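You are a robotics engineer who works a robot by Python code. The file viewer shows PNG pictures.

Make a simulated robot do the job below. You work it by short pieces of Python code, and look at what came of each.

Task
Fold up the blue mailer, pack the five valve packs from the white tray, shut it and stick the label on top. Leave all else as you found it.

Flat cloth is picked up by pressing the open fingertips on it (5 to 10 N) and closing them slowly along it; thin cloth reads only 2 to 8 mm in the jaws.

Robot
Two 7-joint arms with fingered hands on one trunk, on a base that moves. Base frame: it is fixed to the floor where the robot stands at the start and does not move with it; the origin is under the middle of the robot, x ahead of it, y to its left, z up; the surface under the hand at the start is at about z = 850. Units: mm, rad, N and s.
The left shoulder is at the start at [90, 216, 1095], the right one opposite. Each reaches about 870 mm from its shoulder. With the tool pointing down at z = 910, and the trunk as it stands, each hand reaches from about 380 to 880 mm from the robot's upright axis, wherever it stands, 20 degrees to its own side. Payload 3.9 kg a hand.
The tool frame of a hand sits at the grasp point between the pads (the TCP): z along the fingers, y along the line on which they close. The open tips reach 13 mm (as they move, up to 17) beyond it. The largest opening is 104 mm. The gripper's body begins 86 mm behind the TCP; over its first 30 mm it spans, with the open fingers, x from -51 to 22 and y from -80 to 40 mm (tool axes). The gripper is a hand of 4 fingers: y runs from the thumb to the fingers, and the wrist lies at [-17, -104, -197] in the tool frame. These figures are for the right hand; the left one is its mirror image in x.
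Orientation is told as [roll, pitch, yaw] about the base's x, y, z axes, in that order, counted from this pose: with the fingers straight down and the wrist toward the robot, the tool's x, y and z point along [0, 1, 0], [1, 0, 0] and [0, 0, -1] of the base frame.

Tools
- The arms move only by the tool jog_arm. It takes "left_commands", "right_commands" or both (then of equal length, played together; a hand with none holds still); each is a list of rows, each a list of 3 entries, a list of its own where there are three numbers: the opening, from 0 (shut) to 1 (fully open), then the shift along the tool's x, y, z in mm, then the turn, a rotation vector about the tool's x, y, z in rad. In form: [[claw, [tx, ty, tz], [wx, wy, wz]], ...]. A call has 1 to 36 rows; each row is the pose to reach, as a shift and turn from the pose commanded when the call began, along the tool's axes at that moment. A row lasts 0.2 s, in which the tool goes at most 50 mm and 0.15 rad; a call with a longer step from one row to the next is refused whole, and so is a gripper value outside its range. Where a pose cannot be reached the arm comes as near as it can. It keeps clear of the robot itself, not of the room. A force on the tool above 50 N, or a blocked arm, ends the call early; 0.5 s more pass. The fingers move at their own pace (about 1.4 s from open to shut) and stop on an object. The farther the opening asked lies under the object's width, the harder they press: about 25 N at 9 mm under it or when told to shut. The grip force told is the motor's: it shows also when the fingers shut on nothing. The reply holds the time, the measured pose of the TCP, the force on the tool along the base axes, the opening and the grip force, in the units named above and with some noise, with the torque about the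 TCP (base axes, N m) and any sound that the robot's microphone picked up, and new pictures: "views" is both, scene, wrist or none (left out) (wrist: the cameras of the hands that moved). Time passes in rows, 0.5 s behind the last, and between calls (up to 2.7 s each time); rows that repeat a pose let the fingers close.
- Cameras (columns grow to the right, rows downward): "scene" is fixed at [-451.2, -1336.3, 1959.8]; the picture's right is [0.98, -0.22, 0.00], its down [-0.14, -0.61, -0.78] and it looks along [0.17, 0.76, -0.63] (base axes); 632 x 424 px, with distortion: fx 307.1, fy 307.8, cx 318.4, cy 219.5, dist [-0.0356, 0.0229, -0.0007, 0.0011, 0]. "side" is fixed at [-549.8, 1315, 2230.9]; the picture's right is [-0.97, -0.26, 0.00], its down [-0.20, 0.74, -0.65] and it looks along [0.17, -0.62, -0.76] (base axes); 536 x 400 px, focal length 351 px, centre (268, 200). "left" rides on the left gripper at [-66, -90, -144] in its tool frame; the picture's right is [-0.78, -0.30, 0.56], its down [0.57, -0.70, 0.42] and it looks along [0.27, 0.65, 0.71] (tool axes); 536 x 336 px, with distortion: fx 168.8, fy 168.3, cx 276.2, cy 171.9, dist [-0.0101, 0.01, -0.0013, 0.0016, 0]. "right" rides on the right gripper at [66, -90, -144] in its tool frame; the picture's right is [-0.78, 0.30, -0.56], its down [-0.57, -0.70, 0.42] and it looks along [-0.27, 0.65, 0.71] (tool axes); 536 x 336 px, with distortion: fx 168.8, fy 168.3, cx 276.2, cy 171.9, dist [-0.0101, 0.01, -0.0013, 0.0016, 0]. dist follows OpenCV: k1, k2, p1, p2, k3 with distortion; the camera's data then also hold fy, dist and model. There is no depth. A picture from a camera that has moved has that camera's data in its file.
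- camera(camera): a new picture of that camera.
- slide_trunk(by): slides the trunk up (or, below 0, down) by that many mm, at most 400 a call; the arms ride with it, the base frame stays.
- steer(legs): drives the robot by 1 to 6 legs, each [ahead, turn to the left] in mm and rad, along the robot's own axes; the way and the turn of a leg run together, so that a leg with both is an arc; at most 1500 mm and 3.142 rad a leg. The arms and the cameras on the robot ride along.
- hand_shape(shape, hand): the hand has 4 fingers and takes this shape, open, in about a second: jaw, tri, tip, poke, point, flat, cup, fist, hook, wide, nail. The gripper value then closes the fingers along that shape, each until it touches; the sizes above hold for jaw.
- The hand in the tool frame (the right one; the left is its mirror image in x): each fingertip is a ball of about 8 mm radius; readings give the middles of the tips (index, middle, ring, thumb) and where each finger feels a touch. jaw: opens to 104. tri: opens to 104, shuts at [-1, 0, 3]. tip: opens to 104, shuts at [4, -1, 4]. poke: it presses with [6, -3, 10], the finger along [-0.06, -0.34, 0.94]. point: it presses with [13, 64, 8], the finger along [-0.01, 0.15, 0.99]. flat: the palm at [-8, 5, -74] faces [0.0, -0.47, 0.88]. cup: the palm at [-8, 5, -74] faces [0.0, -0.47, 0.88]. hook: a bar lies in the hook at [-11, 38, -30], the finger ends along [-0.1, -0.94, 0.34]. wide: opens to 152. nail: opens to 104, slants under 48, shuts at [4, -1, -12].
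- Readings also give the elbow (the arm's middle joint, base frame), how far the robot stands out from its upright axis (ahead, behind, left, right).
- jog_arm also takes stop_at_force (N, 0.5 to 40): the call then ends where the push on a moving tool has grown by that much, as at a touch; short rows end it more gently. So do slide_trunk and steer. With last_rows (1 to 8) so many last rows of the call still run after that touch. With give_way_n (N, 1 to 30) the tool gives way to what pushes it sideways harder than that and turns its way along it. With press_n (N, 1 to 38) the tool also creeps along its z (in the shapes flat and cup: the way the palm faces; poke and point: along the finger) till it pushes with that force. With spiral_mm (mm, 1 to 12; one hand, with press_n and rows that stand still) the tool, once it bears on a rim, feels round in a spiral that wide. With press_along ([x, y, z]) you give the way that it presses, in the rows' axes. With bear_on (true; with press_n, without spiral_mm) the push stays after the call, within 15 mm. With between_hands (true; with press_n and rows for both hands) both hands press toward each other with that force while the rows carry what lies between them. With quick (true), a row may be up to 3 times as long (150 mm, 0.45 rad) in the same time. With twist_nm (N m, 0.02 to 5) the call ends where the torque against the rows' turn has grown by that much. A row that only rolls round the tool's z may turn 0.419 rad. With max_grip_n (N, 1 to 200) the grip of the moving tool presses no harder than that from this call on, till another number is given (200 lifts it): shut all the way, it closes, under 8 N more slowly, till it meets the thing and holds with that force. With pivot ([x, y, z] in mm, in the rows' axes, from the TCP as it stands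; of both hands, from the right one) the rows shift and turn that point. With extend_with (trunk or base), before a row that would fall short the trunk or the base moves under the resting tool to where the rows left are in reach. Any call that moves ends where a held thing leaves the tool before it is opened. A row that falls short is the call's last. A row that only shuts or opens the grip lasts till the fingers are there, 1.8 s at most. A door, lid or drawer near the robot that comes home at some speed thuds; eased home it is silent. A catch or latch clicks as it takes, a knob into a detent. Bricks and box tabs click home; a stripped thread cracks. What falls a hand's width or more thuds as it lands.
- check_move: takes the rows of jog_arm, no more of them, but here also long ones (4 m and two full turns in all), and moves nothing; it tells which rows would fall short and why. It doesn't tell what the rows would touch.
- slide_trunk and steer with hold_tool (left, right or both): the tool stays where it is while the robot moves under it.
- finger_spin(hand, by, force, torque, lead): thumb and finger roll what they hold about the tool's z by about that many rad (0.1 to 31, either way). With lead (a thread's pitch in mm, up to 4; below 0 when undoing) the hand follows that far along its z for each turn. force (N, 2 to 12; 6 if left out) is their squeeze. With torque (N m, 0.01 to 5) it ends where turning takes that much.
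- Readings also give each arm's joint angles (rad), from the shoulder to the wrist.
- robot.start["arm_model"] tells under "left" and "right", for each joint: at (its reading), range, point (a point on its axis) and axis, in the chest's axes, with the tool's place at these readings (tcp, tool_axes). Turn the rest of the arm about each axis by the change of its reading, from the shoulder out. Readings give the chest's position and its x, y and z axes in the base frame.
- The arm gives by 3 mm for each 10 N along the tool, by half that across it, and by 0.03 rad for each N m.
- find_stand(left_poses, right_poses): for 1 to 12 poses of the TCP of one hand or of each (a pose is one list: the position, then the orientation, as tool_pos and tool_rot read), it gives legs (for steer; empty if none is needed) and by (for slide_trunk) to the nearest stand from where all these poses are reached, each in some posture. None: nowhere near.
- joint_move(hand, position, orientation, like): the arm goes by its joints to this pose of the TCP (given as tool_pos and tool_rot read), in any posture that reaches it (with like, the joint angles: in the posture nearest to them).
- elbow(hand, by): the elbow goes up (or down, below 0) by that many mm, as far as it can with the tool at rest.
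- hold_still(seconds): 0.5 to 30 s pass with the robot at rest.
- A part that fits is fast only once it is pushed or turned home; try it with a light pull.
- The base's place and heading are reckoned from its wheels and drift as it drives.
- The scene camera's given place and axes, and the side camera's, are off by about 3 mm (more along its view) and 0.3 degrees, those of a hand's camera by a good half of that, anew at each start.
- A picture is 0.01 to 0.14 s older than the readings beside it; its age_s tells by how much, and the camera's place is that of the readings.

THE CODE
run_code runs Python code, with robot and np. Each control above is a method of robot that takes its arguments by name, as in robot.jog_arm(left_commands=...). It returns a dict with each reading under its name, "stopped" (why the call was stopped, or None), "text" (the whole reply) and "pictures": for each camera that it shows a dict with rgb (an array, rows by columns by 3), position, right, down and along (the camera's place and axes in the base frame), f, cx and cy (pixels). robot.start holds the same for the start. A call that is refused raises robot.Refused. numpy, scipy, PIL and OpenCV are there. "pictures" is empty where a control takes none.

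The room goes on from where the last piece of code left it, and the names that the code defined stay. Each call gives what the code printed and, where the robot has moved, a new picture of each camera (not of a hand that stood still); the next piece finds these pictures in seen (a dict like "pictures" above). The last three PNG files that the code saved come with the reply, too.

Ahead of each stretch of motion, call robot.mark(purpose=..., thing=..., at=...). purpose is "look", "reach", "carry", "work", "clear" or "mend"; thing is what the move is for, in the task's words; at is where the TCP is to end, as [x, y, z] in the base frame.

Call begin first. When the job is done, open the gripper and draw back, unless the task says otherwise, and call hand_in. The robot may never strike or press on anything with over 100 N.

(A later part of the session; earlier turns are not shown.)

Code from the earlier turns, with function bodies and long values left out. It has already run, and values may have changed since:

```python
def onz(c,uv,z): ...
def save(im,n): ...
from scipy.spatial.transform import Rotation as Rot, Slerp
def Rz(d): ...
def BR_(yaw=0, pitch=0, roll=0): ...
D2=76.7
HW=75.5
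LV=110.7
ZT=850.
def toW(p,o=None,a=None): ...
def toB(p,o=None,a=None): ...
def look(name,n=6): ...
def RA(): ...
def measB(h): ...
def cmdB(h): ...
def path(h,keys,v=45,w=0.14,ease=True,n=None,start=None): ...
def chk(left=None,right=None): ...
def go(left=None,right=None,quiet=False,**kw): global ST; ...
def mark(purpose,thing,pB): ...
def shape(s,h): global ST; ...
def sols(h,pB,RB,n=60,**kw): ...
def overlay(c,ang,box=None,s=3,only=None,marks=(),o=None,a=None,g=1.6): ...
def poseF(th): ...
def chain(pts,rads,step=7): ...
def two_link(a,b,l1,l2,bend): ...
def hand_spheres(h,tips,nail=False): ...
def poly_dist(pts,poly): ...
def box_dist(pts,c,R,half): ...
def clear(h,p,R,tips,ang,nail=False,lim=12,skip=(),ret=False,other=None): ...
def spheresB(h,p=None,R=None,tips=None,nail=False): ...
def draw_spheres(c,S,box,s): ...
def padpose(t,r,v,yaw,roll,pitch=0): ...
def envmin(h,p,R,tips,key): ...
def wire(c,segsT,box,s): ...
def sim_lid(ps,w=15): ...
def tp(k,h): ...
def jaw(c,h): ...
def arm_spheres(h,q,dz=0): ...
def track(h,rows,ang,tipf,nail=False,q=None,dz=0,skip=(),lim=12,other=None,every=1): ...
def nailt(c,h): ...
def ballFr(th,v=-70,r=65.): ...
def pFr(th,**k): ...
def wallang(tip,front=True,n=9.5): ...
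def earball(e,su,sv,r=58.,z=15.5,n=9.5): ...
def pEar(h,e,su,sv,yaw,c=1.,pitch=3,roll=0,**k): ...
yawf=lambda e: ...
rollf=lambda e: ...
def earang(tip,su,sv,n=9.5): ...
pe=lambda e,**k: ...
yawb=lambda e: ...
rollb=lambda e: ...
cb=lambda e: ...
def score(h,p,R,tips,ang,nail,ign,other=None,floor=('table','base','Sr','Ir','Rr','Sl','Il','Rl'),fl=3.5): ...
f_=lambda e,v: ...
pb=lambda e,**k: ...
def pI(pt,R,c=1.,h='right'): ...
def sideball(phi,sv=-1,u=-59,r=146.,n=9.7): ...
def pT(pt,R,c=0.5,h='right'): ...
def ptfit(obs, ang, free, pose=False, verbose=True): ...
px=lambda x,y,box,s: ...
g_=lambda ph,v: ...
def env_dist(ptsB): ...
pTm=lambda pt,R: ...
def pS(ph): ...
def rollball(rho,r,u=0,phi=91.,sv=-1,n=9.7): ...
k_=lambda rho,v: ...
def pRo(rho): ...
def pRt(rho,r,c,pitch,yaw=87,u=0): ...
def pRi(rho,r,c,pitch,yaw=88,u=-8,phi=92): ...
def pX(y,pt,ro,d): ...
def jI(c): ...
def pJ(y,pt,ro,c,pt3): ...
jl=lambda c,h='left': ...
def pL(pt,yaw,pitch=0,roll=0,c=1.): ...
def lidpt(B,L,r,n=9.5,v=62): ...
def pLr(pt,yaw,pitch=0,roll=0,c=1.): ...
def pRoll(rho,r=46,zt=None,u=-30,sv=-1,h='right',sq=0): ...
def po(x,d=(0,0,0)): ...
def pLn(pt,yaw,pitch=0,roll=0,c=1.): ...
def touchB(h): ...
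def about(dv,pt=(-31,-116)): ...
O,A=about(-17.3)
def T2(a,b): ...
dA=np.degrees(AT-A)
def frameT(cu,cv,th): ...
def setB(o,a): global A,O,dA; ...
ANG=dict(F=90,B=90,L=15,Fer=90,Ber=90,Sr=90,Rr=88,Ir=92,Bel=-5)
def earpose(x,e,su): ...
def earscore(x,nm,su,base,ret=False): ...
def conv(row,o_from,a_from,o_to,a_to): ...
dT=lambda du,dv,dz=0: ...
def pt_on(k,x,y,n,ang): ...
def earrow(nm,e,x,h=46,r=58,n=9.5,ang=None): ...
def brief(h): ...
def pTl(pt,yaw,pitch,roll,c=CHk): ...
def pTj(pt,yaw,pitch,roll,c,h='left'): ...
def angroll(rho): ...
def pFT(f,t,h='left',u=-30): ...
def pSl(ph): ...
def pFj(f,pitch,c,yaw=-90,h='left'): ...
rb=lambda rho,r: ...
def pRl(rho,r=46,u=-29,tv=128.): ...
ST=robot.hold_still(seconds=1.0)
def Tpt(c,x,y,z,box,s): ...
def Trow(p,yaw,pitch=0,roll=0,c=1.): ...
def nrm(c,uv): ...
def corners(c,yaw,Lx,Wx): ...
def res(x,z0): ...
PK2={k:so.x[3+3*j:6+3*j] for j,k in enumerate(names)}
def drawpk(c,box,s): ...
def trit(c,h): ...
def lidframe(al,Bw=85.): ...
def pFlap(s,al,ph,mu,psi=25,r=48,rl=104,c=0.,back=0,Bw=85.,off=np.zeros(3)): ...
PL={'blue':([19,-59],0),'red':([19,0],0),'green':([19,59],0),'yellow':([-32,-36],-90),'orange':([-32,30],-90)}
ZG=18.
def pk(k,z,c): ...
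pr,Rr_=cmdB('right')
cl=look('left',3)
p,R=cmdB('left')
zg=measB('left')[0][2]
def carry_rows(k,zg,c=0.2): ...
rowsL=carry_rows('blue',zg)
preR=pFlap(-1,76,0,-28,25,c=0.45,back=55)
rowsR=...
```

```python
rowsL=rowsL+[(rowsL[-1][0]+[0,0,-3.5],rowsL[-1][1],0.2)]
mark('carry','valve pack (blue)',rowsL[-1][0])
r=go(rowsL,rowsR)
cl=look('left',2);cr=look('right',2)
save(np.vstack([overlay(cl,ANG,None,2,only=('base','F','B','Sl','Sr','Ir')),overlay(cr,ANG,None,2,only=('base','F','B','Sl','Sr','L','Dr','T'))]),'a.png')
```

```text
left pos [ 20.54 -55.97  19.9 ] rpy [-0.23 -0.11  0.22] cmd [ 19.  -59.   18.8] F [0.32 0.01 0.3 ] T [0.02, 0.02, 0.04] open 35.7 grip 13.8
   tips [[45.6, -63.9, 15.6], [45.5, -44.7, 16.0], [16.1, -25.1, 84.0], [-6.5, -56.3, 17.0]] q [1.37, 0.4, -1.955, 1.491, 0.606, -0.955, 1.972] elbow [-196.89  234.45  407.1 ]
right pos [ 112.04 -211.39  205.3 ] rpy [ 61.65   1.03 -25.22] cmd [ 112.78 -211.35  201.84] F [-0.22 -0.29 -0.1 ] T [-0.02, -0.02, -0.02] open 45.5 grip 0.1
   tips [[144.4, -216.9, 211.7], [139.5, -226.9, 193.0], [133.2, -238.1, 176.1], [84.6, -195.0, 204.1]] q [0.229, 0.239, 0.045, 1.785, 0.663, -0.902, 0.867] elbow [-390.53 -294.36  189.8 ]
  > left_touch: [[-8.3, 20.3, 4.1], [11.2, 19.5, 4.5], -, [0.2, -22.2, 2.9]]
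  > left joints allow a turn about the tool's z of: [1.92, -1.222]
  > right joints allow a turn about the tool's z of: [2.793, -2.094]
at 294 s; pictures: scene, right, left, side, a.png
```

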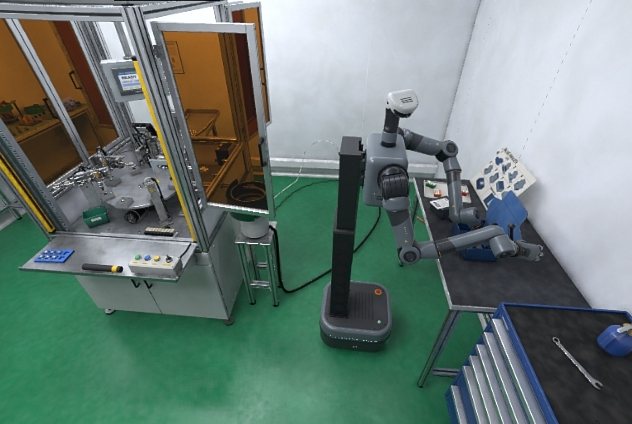

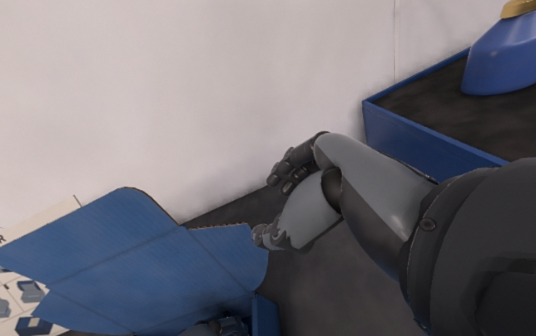

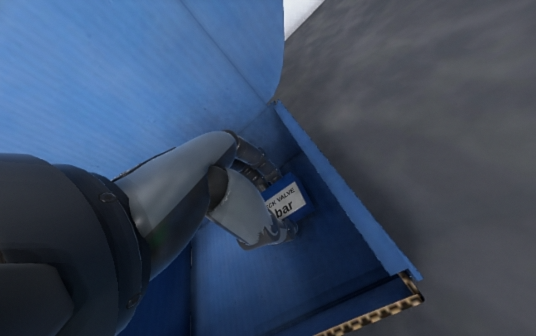

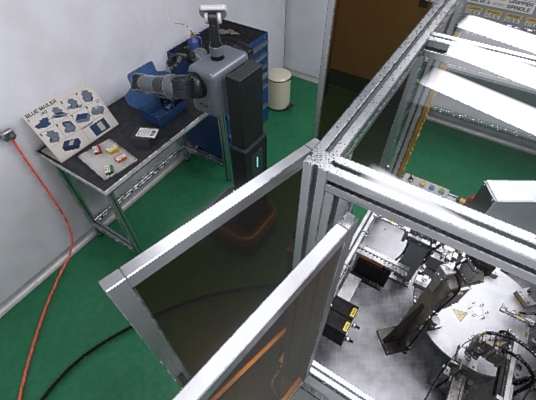

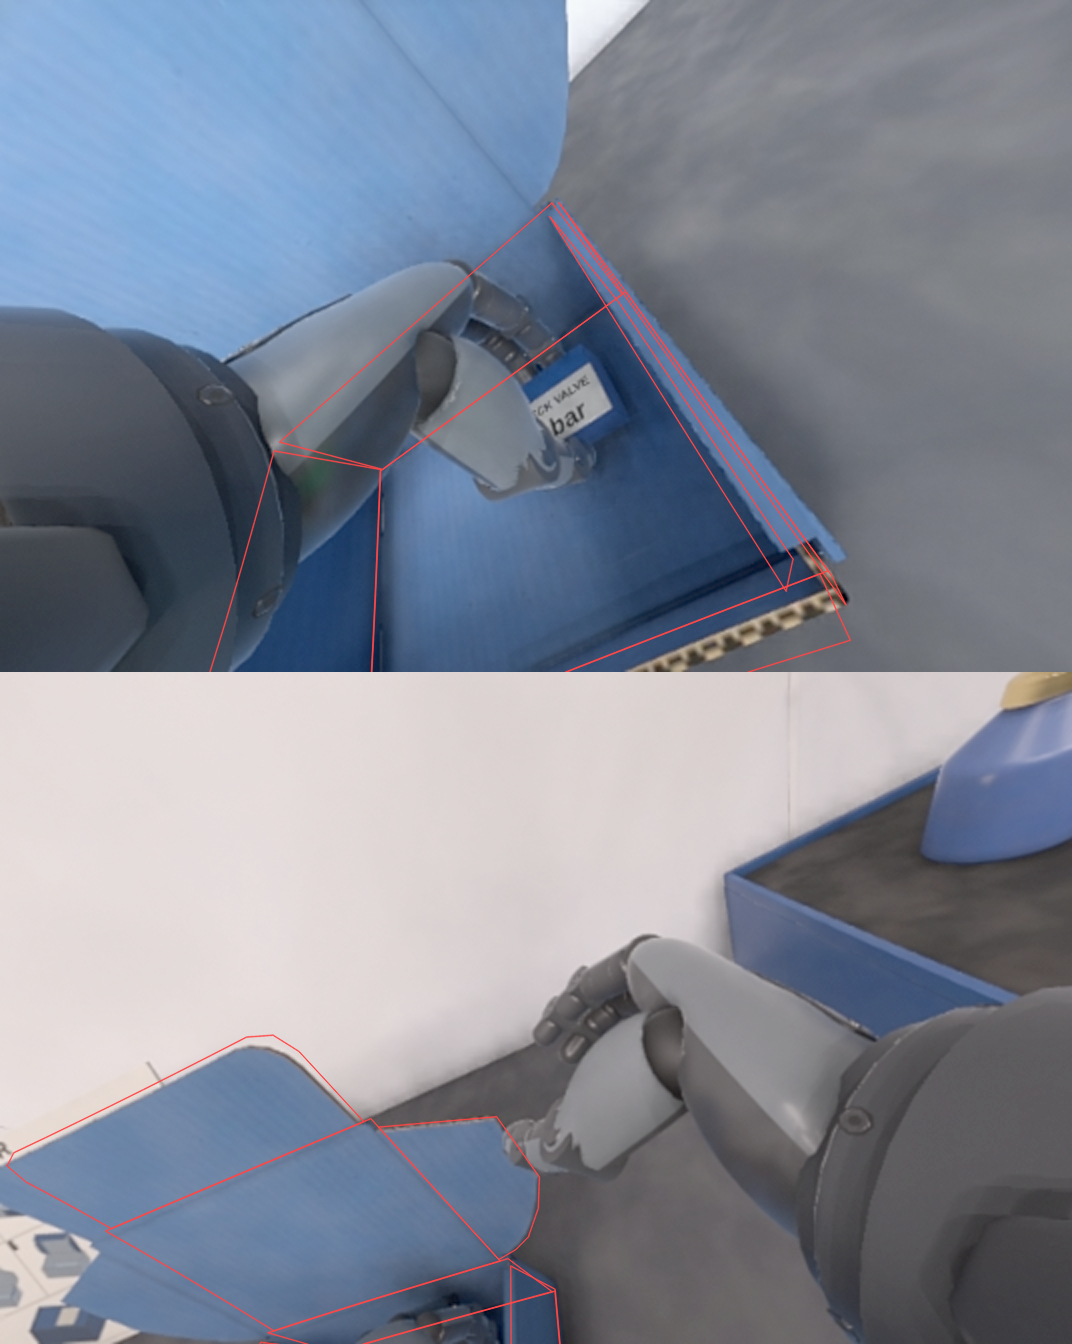

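```python
def setdown(k,zg):
    (u,v),yaw=PL[k]; p,R=cmdB('left'); pm,_=measB('left'); fz=(RA().T@np.array(ST['left_force']))[2]
    d=np.array([u-pm[0],v-pm[1],0 if fz>2 else zg+0.5-pm[2]]); d=np.clip(d,-5,5)
    mark('carry','valve pack (%s)'%k,p+d)
    go([(p+d,R,0.2)],quiet=True); brief('left')
    mark('clear','valve pack (%s)'%k,p+d+[0,0,60])
    go([(p+d,R,0.46)],quiet=True); print('opened',ST['left_opening'],measB('left')[0].round(1))
def fetch_rows(k):
    p,R=cmdB('left'); y0=np.degrees(np.arctan2(R[1,1],R[0,1])); e=pk(k,ZG-1.5,0.62); y1=PK2[k][2]+dA
    Y=lambda s:BR_(y0+(y1-y0)*s)
    keys=[(p+[0,0,45],R,0.46),(p+[-8,25,100],Y(0.04),0.5),(np.array([-25,250,130.]),Y(0.45),0.62),(np.array([e[0][0]*0.8-8,e[0][1]-75,118.]),Y(0.9),0.62),(e[0]+[0,-2,48],e[1],0.62),e]
    return path('left',keys,v=47,w=0.14)
def grip(k):
    p,R=cmdB('left'); pm,_=measB('left'); t=pk(k,ZG-1,0)[0]; d=np.clip(t-pm,-4,4)
    mark('work','valve pack (%s)'%k,p+d)
    go([(p+d,R,0.45),(p+d,R,0.2)],quiet=True); print(k,'opening',ST['left_opening'],'grip',ST['left_finger_force'],'z',measB('left')[0][2].round(1),touchB('left'))
    return measB('left')[0][2]
setdown('blue',zg)
rowsL=fetch_rows('red'); track('left',rowsL,ANG,trit,lim=10,every=2)
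mark('reach','valve pack (red)',rowsL[-1][0])
r=go(rowsL)
cl=look('left',2); save(drawpk(cl,(176,100,436,300),4),'a.png')
```

```text
left tip [ 43.  -66.9  13.3] th [ -9.  -59.3  14.7] touch [[38.0, -67.6, 13.9], [38.0, -48.4, 13.7], None, [-4.0, -58.5, 14.5]] F [-0.1  0.5 -1.5] []
opened 47.7 [ 17.8 -59.3  17.9]
0 [ 17. -62.  39.] q [ 1.4  0.4 -1.9  1.5  0.6 -1.   2. ]   | middle/B:4 middle/L:4 index/B:7 index/L:7 middle_tip/B:10
2 [  8. -33. 118.] q [ 1.5  0.6 -1.9  1.8  0.7 -1.1  2. ]   | 
4 [ -7.  56. 126.] q [ 1.5  0.9 -1.9  2.   0.7 -1.2  2.1]   | 
6 [-19. 145. 129.] q [ 1.5  1.1 -2.   2.1  0.6 -1.2  2.1]   | 
8 [-25. 235. 130.] q [ 1.5  1.3 -2.   2.2  0.6 -1.1  2.1]   | 
10 [ -4. 322. 128.] q [ 1.5  1.4 -2.   2.1  0.7 -1.1  2.1]   | 
12 [ 37. 402. 120.] q [ 1.4  1.3 -2.   1.8  0.9 -1.1  2.1]   | 
14 [ 60. 478.  82.] q [ 1.3  1.2 -2.   1.5  1.  -0.9  2.1]   | 
16 [ 62. 488.  16.] q [ 1.2  1.1 -2.   1.3  1.  -0.8  2.1]   | middle_tip/table:4 index_tip/table:5 thumb_tip/table:6
left pos [ 63.32 491.13  18.2 ] rpy [ 0.06  0.06 64.68] cmd [ 61.64 488.26  16.5 ] F [ 0.71  0.68 -0.2 ] T [-0.01, -0.03, 0.02] open 64.6 grip 0.0
   tips [[89.0, 523.1, 14.2], [70.5, 531.5, 14.3], [32.6, 498.0, 72.6], [45.4, 453.6, 15.5]] q [1.204, 1.079, -2.012, 1.264, 0.965, -0.838, 2.105] elbow [-269.94  414.69  435.8 ]
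  > left joints allow a turn about the tool's z of: [1.745, -0.873]
at 301 s; pictures: scene, left, side, a.png
```

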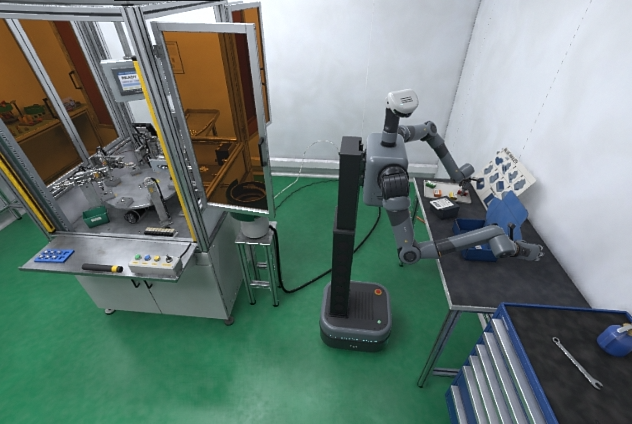

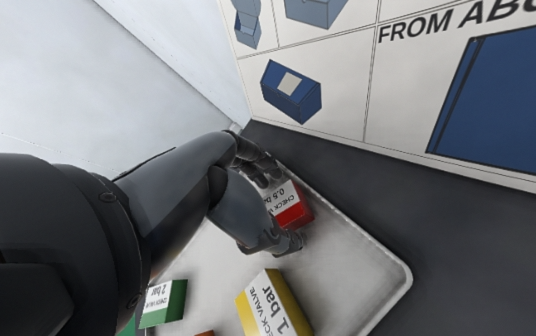

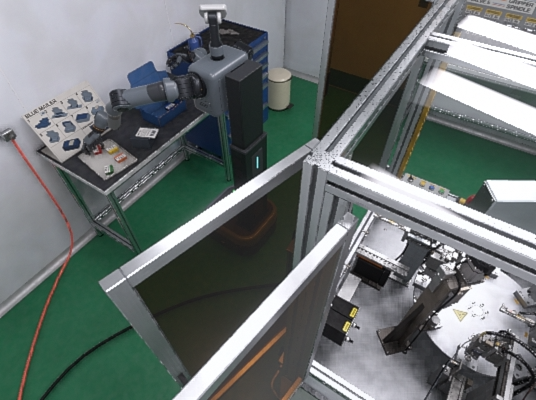

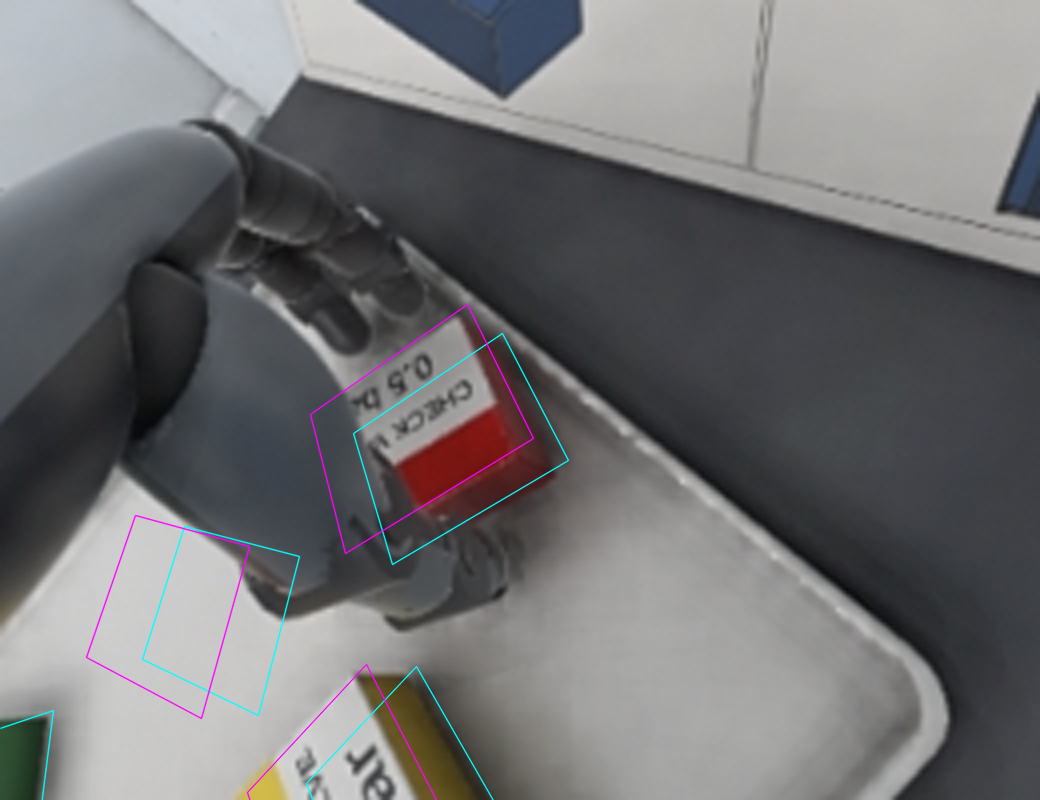

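```python
PK2['red'][:2]+=Rz(62.4)[:2,:2]@np.array([-2.5,1.]); PL['red']=([19,1.5],0); PL['green']=([19,61.5],0)
def carry(k,zg):
    rows=carry_rows(k,zg); rows=rows+[(rows[-1][0]+[0,0,-3.5],rows[-1][1],0.2)]
    mark('carry','valve pack (%s)'%k,rows[-1][0]); return go(rows)
zg=grip('red')
if 30<ST['left_opening']<44:
    carry('red',zg)
    cl=look('left',2); save(overlay(cl,ANG,(136,60,476,336),3,only=('base',)),'a.png')
```

```text
red opening 36.1 grip 14.0 z 16.4 [[77.0, 500.0, 10.9], [56.7, 508.0, 12.2], None, [49.5, 464.5, 12.9]]
left pos [19.24  2.59 19.9 ] rpy [0.29 0.   0.11] cmd [19.   1.5 17.9] F [ 0.53  0.3  -0.5 ] T [-0.03, 0.01, -0.01] open 35.4 grip 14.3
   tips [[42.8, -6.5, 15.9], [43.5, 12.8, 15.5], [14.1, 32.1, 83.7], [-10.0, 2.3, 16.5]] q [1.361, 0.574, -1.981, 1.621, 0.529, -0.922, 1.977] elbow [-194.31  283.56  418.2 ]
  > left_touch: [[-9.1, 19.2, 4.3], [10.5, 18.7, 3.5], -, [0.0, -22.2, 4.2]]
  > left joints allow a turn about the tool's z of: [2.094, -1.745]
at 306 s; pictures: scene, left, side, a.png
```

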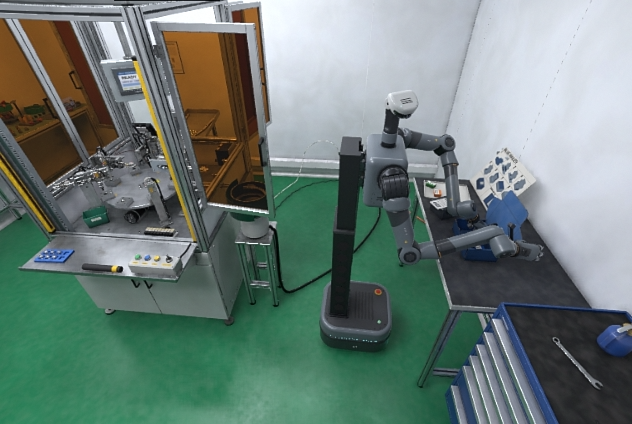

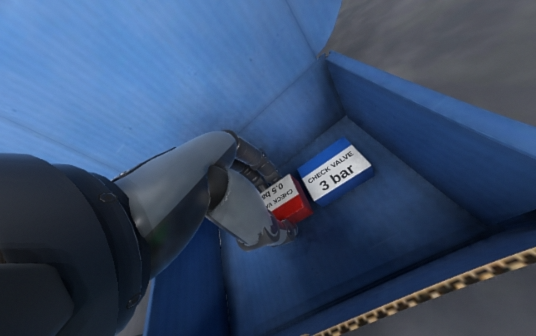

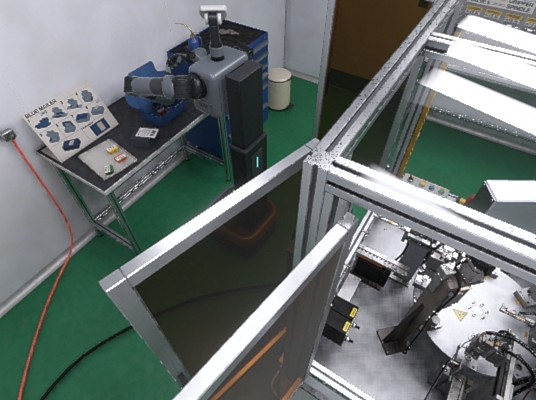

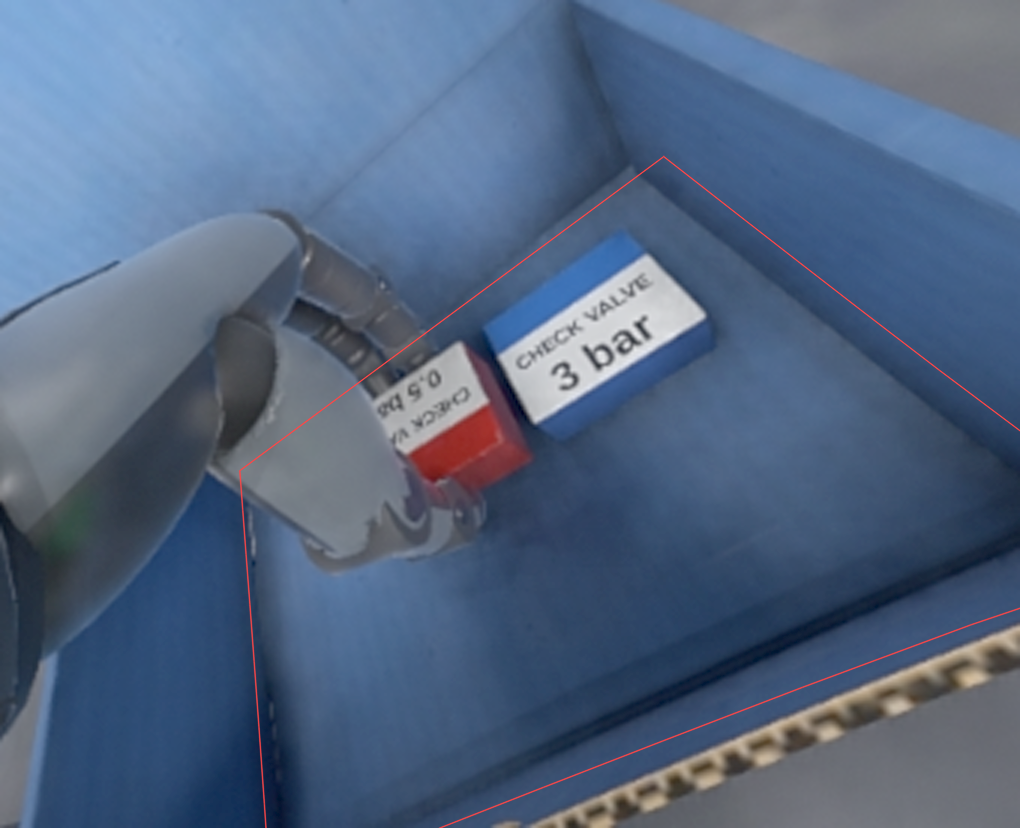

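```python
bq=(136,60,476,336)
B_=lambda x,y,z:toB(onz(cl,px(x,y,bq,3)[None],ZT+z)[0])[:2].round(1)
print('dark line',B_(1000,548,3),B_(600,712,3),'top edge',B_(1000,650,77),B_(620,808,77),'back corner',B_(630,167,3),'right foot',B_(1000,455,3),'left foot',B_(268,760,3))
print('blue top',[B_(x,y,23) for x,y in((485,325),(622,232),(706,312),(535,425))],'red',B_(462,341,25),B_(505,447,25))
setdown('red',zg)
rowsL=fetch_rows('green'); track('left',rowsL,ANG,trit,lim=10,every=4)
mark('reach','valve pack (green)',rowsL[-1][0])
r=go(rowsL)
cl=look('left',2); save(drawpk(cl,(176,100,436,300),4),'a.png')
```

```text
dark line [-67.5 -99.6] [-67.4  -6.1] top edge [-75.8 -74.8] [-77.7 -29.1] back corner [  81.2 -109. ] right foot [ -53.4 -113.3] left foot [-44.1 114.8]
blue top [array([ 43. , -32.7]), array([ 41.2, -86.8]), array([  1.5, -88. ]), array([  0.2, -31.4])] red [ 41.5 -23. ] [ -1.7 -20.5]
left tip [43.1 -7.8 12.2] th [-9.7  0.9 12.7] touch [[38.8, -7.7, 11.7], [38.1, 11.9, 12.4], None, [-3.2, 1.2, 13.2]] F [-0.1  0.2 -1.1] []
opened 49.0 [19.9  1.6 17.2]
0 [19.  0. 38.] q [ 1.4  0.6 -2.   1.7  0.6 -0.9  2. ]   | middle/B:2 middle/L:4 index/B:5 index/L:6 middle_tip/B:8
4 [ -4. 121. 126.] q [ 1.5  1.  -2.   2.1  0.6 -1.1  2. ]   | 
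8 [-40. 299. 130.] q [ 1.5  1.5 -2.1  2.2  0.5 -1.   2. ]   | 
12 [-108.  468.  120.] q [ 1.4  1.9 -2.2  2.2  0.5 -0.9  2.1]   | 
16 [-131.  557.   16.] q [ 1.2  1.7 -2.2  1.8  0.3 -0.6  2.4]   | middle_tip/table:4 index_tip/table:5 thumb_tip/table:6
left pos [-132.5  557.    19. ] rpy [-0.11  0.17 54.77] cmd [-130.96  557.48   16.5 ] F [ 1.24 -0.2  -0.1 ] T [-0.01, -0.0, -0.04] open 63.6 grip 0.1
   tips [[-101.4, 583.7, 14.8], [-119.5, 595.5, 14.5], [-160.9, 568.4, 71.8], [-156.9, 523.9, 16.4]] q [1.044, 1.67, -2.105, 1.801, 0.29, -0.642, 2.367] elbow [-413.13  491.96  496.8 ]
  > left joints allow a turn about the tool's z of: [0.524, -2.443]
at 312 s; pictures: scene, left, side, a.png
```

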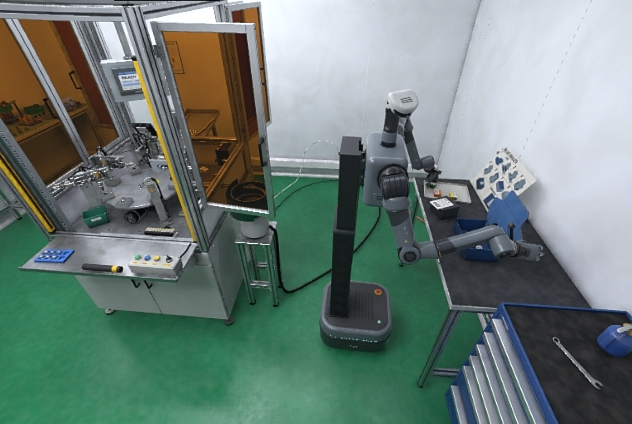

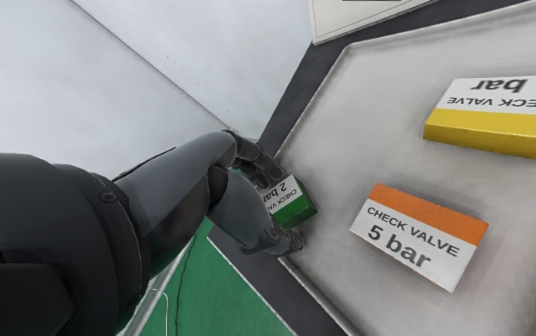

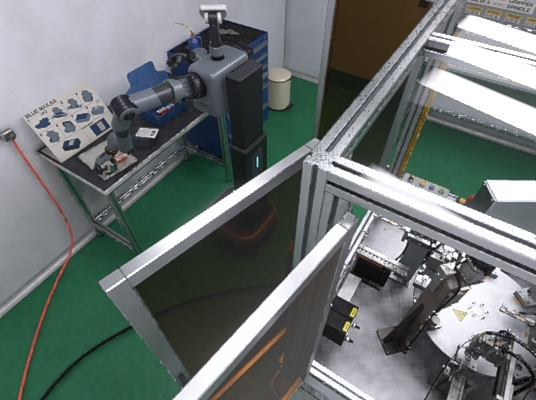

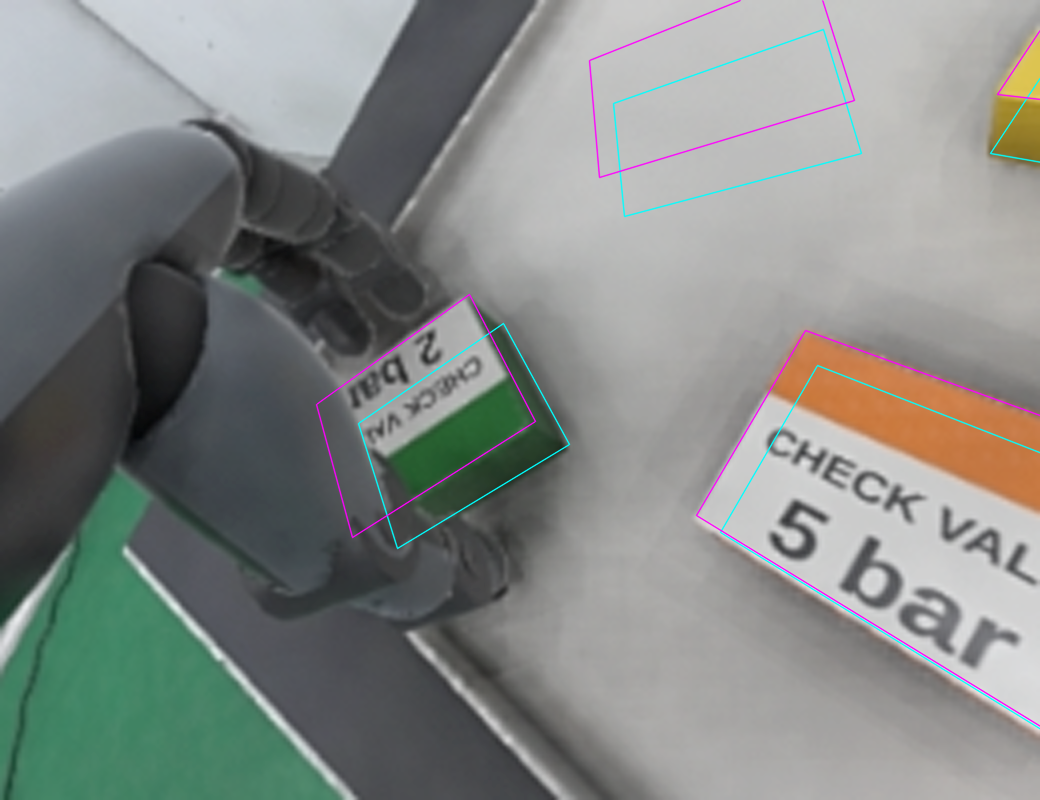

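```python
PL['green']=([19.5,61.5],0)
zg=grip('green')
if 30<ST['left_opening']<44:
    rows=carry_rows('green',zg); rows=rows+[(rows[-1][0]+[0,0,-4.5],rows[-1][1],0.2)]
    track('left',rows,ANG,trit,lim=12,every=1)
    mark('carry','valve pack (green)',rows[-1][0]); go(rows)
    cl=look('left',3); bq=(136,20,536,336); save(overlay(cl,ANG,bq,3,only=('base','F','Sr','Ir','B')),'a.png')
```

```text
green opening 39.0 grip 14.2 z 17.0 [[-109.2, 571.7, 12.6], [-127.5, 583.3, 13.4], None, [-143.1, 542.6, 13.7]]
0 [-129.  558.   37.] q [ 1.1  1.7 -2.1  1.8  0.3 -0.7  2.3]   | 
1 [-129.  551.   81.] q [ 1.2  1.8 -2.1  2.   0.4 -0.7  2.2]   | 
2 [-121.  517.  108.] q [ 1.2  1.9 -2.1  2.1  0.5 -0.8  2.1]   | 
3 [-111.  476.  122.] q [ 1.3  1.9 -2.   2.2  0.5 -0.8  2. ]   | 
4 [-97. 434. 127.] q [ 1.3  1.8 -2.   2.2  0.5 -0.9  2. ]   | 
5 [-81. 392. 130.] q [ 1.3  1.7 -2.   2.2  0.5 -1.   2. ]   | 
6 [-63. 351. 133.] q [ 1.3  1.6 -2.   2.2  0.5 -1.   2. ]   | 
7 [-46. 309. 134.] q [ 1.4  1.5 -2.   2.2  0.5 -1.   2. ]   | 
8 [-31. 267. 135.] q [ 1.4  1.4 -1.9  2.2  0.5 -1.1  2. ]   | 
9 [-17. 225. 135.] q [ 1.4  1.3 -1.9  2.2  0.6 -1.1  2. ]   | 
10 [ -4. 182. 132.] q [ 1.4  1.2 -1.9  2.1  0.6 -1.   1.9]   | 
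11 [  7. 139. 128.] q [ 1.4  1.1 -1.9  2.1  0.6 -1.   1.9]   | 
12 [ 15.  96. 118.] q [ 1.4  1.  -1.9  2.   0.6 -1.   1.8]   | 
13 [19. 64. 89.] q [ 1.4  0.9 -1.9  1.9  0.5 -1.   1.8]   | 
14 [20. 62. 44.] q [ 1.3  0.8 -1.9  1.8  0.5 -0.9  1.9]   | ring/Il:9 ring/Rl:9 middle/B:11 middle/L:12
15 [20. 62. 22.] q [ 1.3  0.8 -1.9  1.7  0.4 -0.9  1.9]   | middle_tip/base:7 index_tip/base:7 ring/Il:8 ring/Rl:8 thumb_tip/base:8 middle/B:9 middle_tip/table:10
16 [20. 62. 17.] q [ 1.3  0.7 -1.9  1.7  0.4 -0.9  1.9]   | middle_tip/base:2 index_tip/base:3 thumb_tip/base:3 middle_tip/table:6 index_tip/table:6 thumb_tip/table:6 ring/Il:7
left pos [18.91 62.86 17.8 ] rpy [-0.17 -0.06 -0.35] cmd [19.5 61.5 17.5] F [ 0.07 -0.5   0.  ] T [0.01, 0.0, 0.01] open 35.8 grip 13.4
   tips [[44.6, 53.2, 14.2], [44.2, 73.4, 14.5], [14.3, 93.1, 81.9], [-8.9, 63.1, 15.7]] q [1.257, 0.749, -1.923, 1.691, 0.41, -0.876, 1.909] elbow [-219.22  336.57  412.6 ]
  > left_touch: [[-8.8, 20.2, 4.5], [10.9, 20.5, 3.8], -, [0.0, -22.2, 2.9]]
  > left joints allow a turn about the tool's z of: [2.269, -2.094]
at 317 s; pictures: scene, left, side, a.png
```

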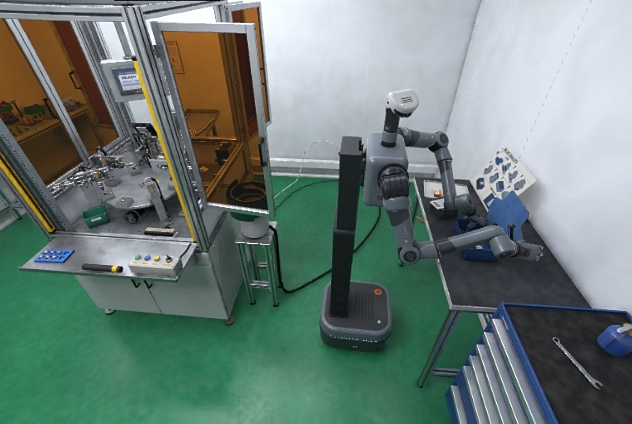

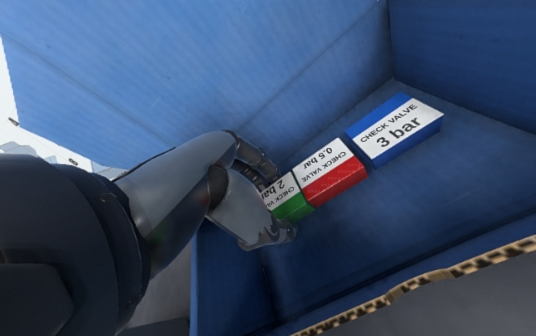

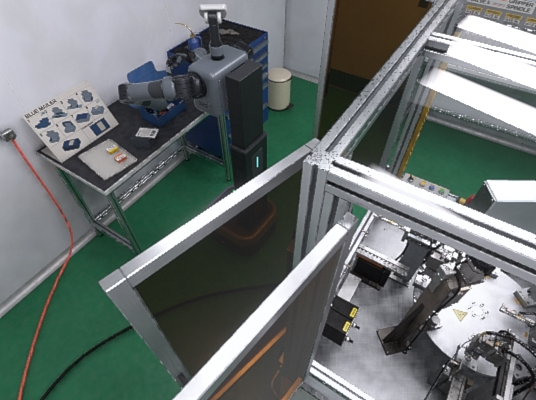

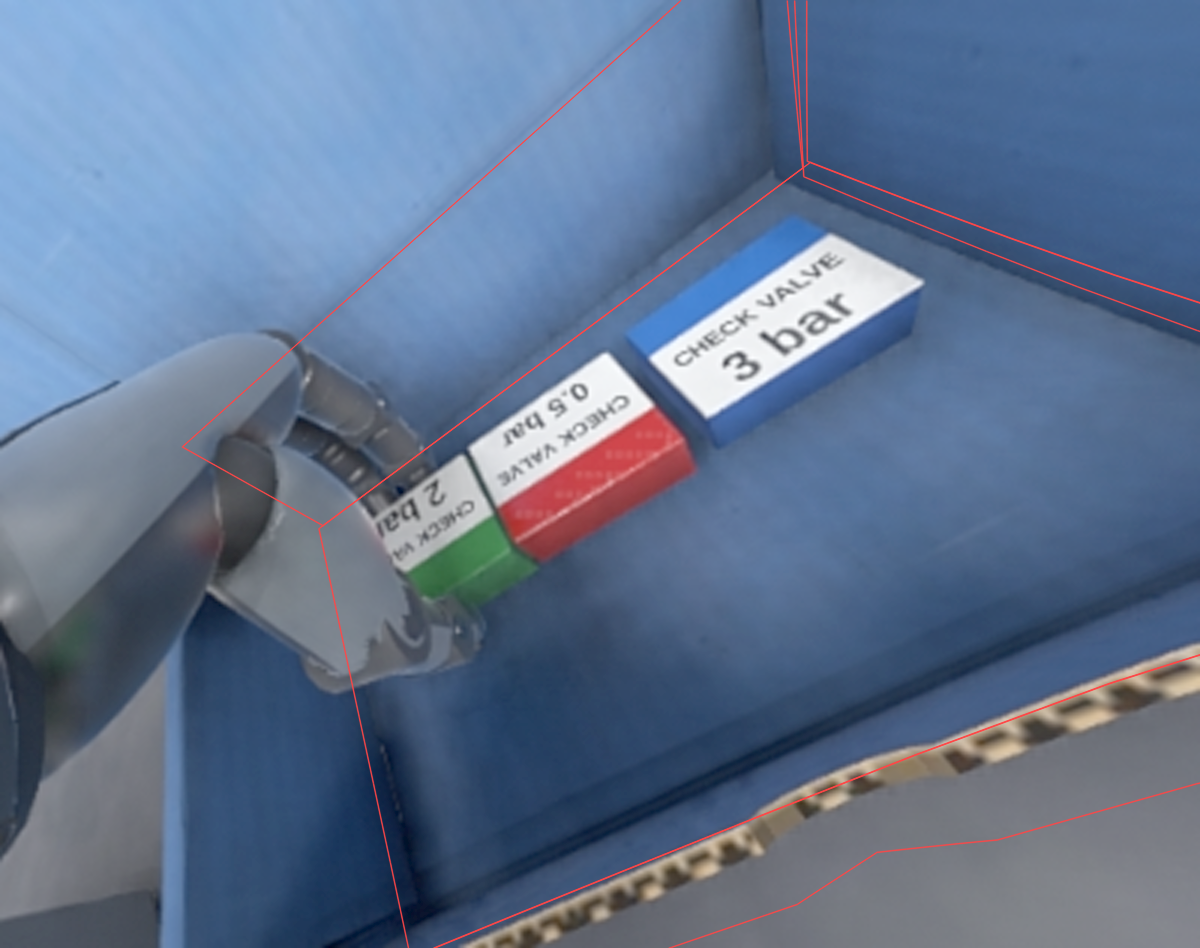

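```python
B_=lambda x,y,z:toB(onz(cl,px(x,y,bq,3)[None],ZT+z)[0])[:2].round(1)
print('front faces',B_(922,284,23),B_(706,417,23),B_(682,440,23),B_(515,540,23),'wall foot',B_(1150,585,3),B_(430,915,3),'back corner',B_(775,172,3))
p,R=cmdB('left'); mark('clear','valve pack (green)',p+[0,0,60])
go([(p,R,0.46)],quiet=True); print('opened',ST['left_opening'])
rowsL=fetch_rows('yellow'); track('left',rowsL,ANG,trit,lim=10,every=4)
mark('reach','valve pack (yellow)',rowsL[-1][0])
r=go(rowsL)
cl=look('left',2); save(drawpk(cl,(176,100,436,300),4),'a.png')
```

```text
front faces [  1.9 -87. ] [  3.2 -31.6] [  1.3 -23. ] [ 3.3 32. ] wall foot [-65.9 -68.3] [-70.1 109.1] back corner [  81.6 -111.3]
opened 47.2
0 [20. 62. 40.] q [ 1.3  0.8 -1.9  1.7  0.5 -0.9  1.9]   | middle/B:2 middle/L:2 index/B:5 index/L:5 middle_tip/B:8 ring/Il:9 ring/Rl:9
4 [-14. 173. 128.] q [ 1.4  1.3 -2.   2.1  0.5 -0.8  1.7]   | 
8 [-17. 348. 120.] q [ 1.4  1.6 -2.1  2.   0.5 -0.3  1.3]   | 
12 [-10. 435.  16.] q [ 0.9  1.4 -1.7  1.5  0.3 -0.   1.4]   | middle_tip/table:4 index_tip/table:5 thumb_tip/table:6
left pos [ -8.41 437.37  17.2 ] rpy [-0.11 -0.06 -9.  ] cmd [ -9.91 435.19  16.5 ] F [-0.12 -0.57  0.2 ] T [-0.01, -0.01, -0.05] open 65.1 grip 0.2
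   tips [[30.4, 420.7, 13.6], [33.3, 441.8, 13.6], [-11.1, 468.2, 71.4], [-48.7, 444.0, 13.6]] q [0.881, 1.45, -1.742, 1.538, 0.386, -0.049, 1.326] elbow [-368.63  485.61  447.4 ]
  > left joints allow a turn about the tool's z of: [1.396, -2.967]
at 321 s; pictures: scene, left, side, a.png
```

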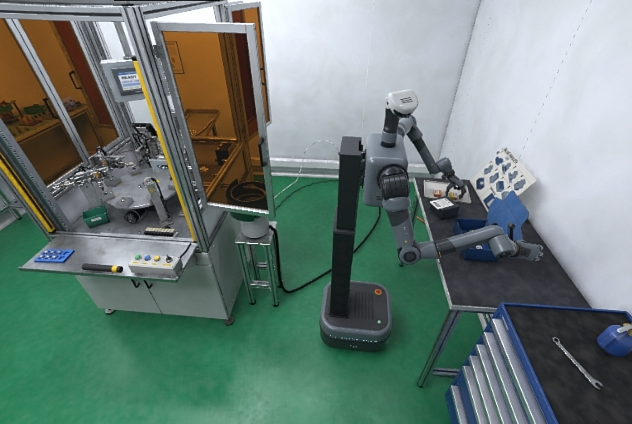

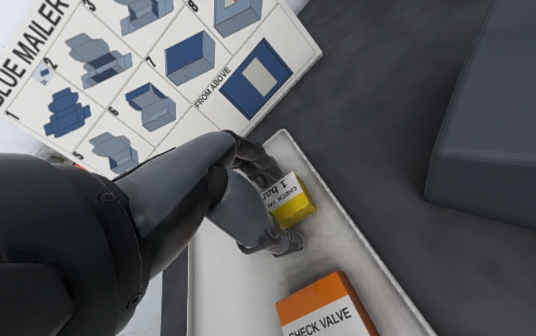

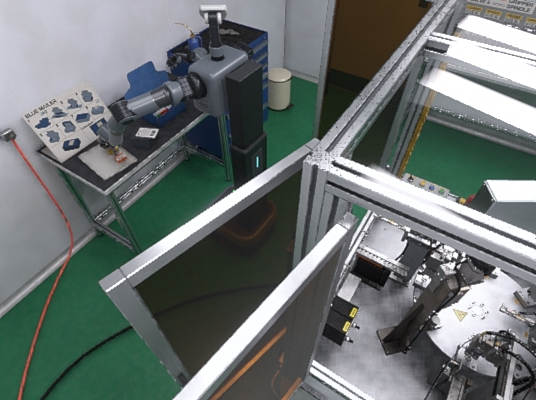

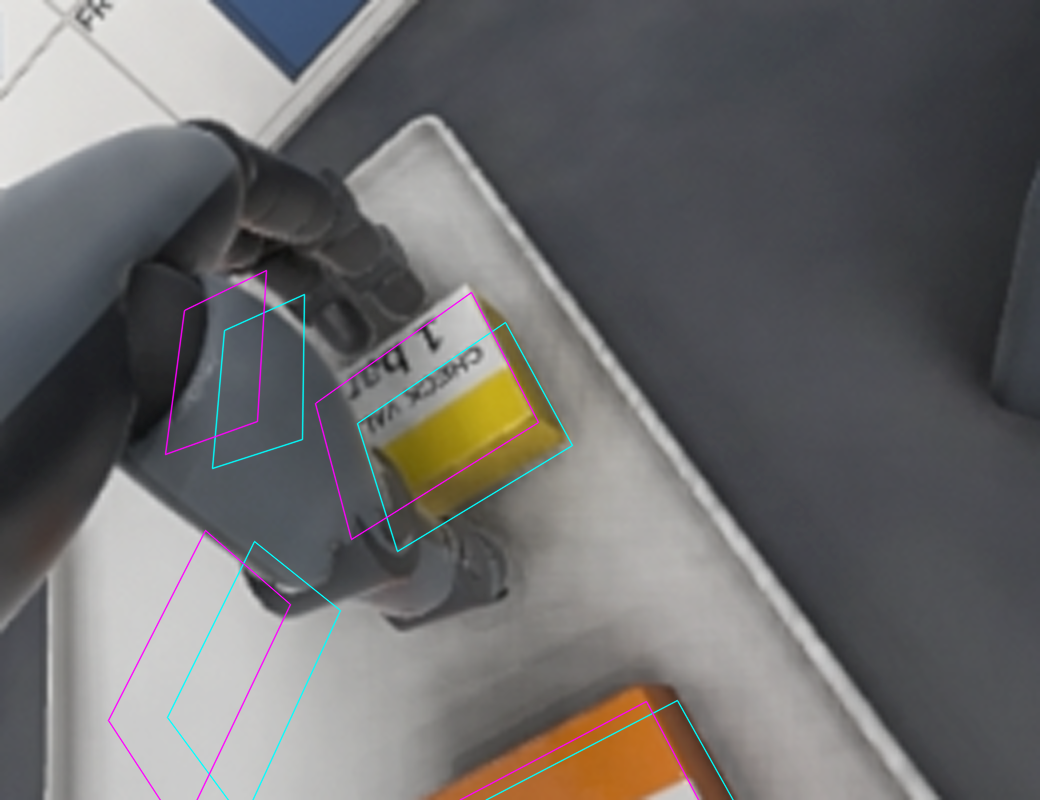

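```python
setB(toW(np.array([6.5,0.5,0]))[:2],A+np.radians(0.6))
PK2['yellow'][:2]+=Rz(-11)[:2,:2]@np.array([2.5,0.]); PK2['orange'][:2]+=np.array([2.,0.])
PL['yellow']=([-35.5,-36],-90); PL['orange']=([-35.5,30],-90)
zg=grip('yellow')
if 30<ST['left_opening']<44:
    rows=carry_rows('yellow',zg); rows=rows+[(rows[-1][0]+[0,0,-4],rows[-1][1],0.2)]
    track('left',rows,ANG,trit,lim=12,every=2); chk(left=rows)
```

```text
yellow opening 36.7 grip 13.8 z 17.1 [[8.2, 422.1, 13.3], [10.9, 441.5, 13.8], None, [-32.1, 438.3, 13.8]]
0 [-11. 432.  38.] q [ 1.   1.5 -1.8  1.6  0.4 -0.1  1.3]   | 
2 [-14. 390. 107.] q [ 1.6  1.6 -2.4  1.8  0.6 -0.1  1.2]   | 
4 [-19. 324. 128.] q [ 1.8  1.5 -2.5  2.   0.9 -0.   0.8]   | 
6 [-23. 281. 134.] q [ 1.7  1.5 -2.2  2.   1.9 -0.3 -0.3]   | 
8 [-28. 216. 135.] q [ 1.6  1.4 -2.   2.   2.1 -0.4 -0.6]   | 
10 [-35. 128. 132.] q [ 1.6  1.2 -2.   1.9  2.  -0.4 -0.6]   | 
12 [-41.  40. 126.] q [ 1.6  1.  -1.9  1.9  2.1 -0.4 -0.6]   | 
14 [-36. -34.  88.] q [ 1.5  0.7 -1.8  1.6  2.1 -0.5 -0.7]   | 
16 [-36. -36.  22.] q [ 1.4  0.6 -1.8  1.5  2.1 -0.5 -0.8]   | middle_tip/base:7 index_tip/base:7 thumb_tip/base:8 middle_tip/table:10 index_tip/table:10 thumb_tip/table:11
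17 [-36. -36.  18.] q [ 1.4  0.6 -1.8  1.5  2.1 -0.5 -0.8]   | middle_tip/base:3 index_tip/base:3 thumb_tip/base:4 middle_tip/table:6 index_tip/table:6 thumb_tip/table:7
18 rows: every row is in reach
left fingertips at the last pose, as now bent (base frame): [[542.0, -394.0, 865.0], [561.0, -400.0, 865.0], [589.0, -377.0, 929.0], [568.0, -347.0, 866.0]]
at 323 s; pictures: scene, left, side
```

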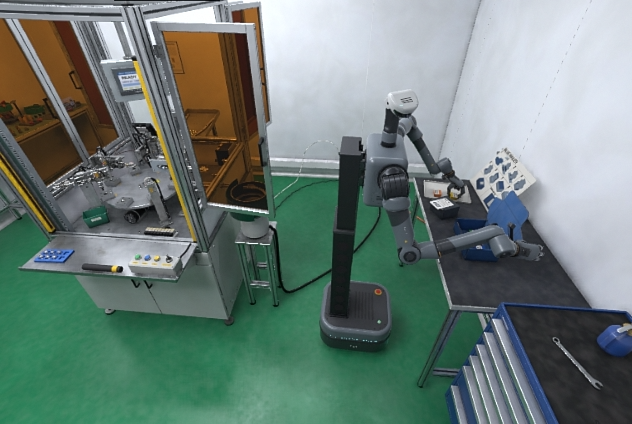

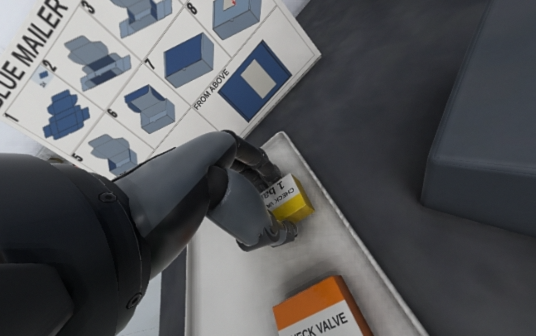

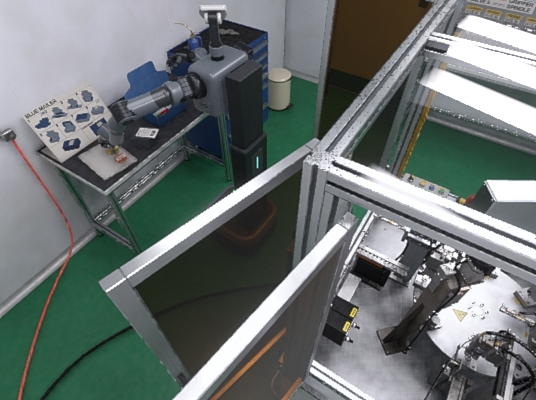

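```python
def carry_rows2(k,zg,c=0.2):
    (u,v),yaw=PL[k]; p,R=cmdB('left'); y0=PK2[k][2]+dA; Y=lambda s:BR_(y0+(yaw-y0)*s)
    keys=[(p+[0,-3,55],R,c),(np.array([p[0]*0.8-12,p[1]-80,122.]),Y(0),c),(np.array([-42,250,135.]),Y(0.08),c),(np.array([-45,v+120,130.]),Y(0.55),c),(np.array([u-2,v+25,112.]),Y(0.95),c),(np.array([u-1,v,70.]),BR_(yaw),c),(np.array([u-1,v,zg+5]),BR_(yaw),c)]
    rows=path('left',keys,v=47,w=0.14); return rows+[(rows[-1][0]+[0,0,-4],rows[-1][1],c)]
rows=carry_rows2('yellow',zg)
track('left',rows,ANG,trit,lim=12,every=2)
mark('carry','valve pack (yellow)',rows[-1][0]); go(rows)
cl=look('left',3); bq=(136,20,536,336); save(overlay(cl,ANG,bq,3,only=('base','F','Sr','Ir','B')),'a.png')
```

```text
0 [-11. 432.  39.] q [ 1.   1.5 -1.8  1.6  0.4 -0.1  1.3]   | 
2 [-16. 389. 109.] q [ 1.4  1.6 -2.2  1.9  0.6 -0.2  1.3]   | 
4 [-32. 303. 131.] q [ 1.5  1.6 -2.1  2.1  0.5 -0.4  1.3]   | 
6 [-43. 220. 135.] q [ 1.5  1.5 -2.1  2.2  0.5 -0.4  1.3]   | 
8 [-44. 149. 133.] q [ 1.6  1.3 -2.1  2.1  0.5 -0.3  1.2]   | 
10 [-45.  88. 130.] q [ 1.7  1.1 -2.2  2.1  0.7 -0.2  1. ]   | 
12 [-42.  39. 126.] q [ 1.8  0.9 -2.4  1.9  0.8  0.1  0.9]   | 
14 [-38.  -4. 115.] q [ 1.9  0.6 -2.5  1.7  0.8  0.3  0.9]   | 
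16 [-36. -36.  45.] q [ 1.7  0.4 -2.5  1.5  0.8  0.4  0.9]   | 
18 [-36. -36.  18.] q [ 1.7  0.4 -2.5  1.4  0.8  0.4  0.8]   | middle_tip/base:3 index_tip/base:3 thumb_tip/base:4 middle_tip/table:6 index_tip/table:6 thumb_tip/table:7
left pos [-35.21 -35.07  19.8 ] rpy [ -0.34  -0.17 -90.1 ] cmd [-36.5 -36.   18.1] F [-0.22 -0.29 -1.1 ] T [0.01, 0.01, -0.01] open 34.7 grip 14.2
   tips [[-44.4, -58.8, 16.0], [-25.0, -59.1, 15.6], [-5.3, -29.8, 83.5], [-35.5, -5.8, 16.9]] q [1.655, 0.41, -2.459, 1.4, 0.705, 0.405, 0.878] elbow [-188.28  225.4   480.2 ]
  > left_touch: [[-8.9, 19.5, 3.3], [10.9, 19.5, 4.3], -, [-0.5, -22.6, 3.3]]
  > left joints allow a turn about the tool's z of: [1.047, -3.316]
at 327 s; pictures: scene, left, side, a.png
```

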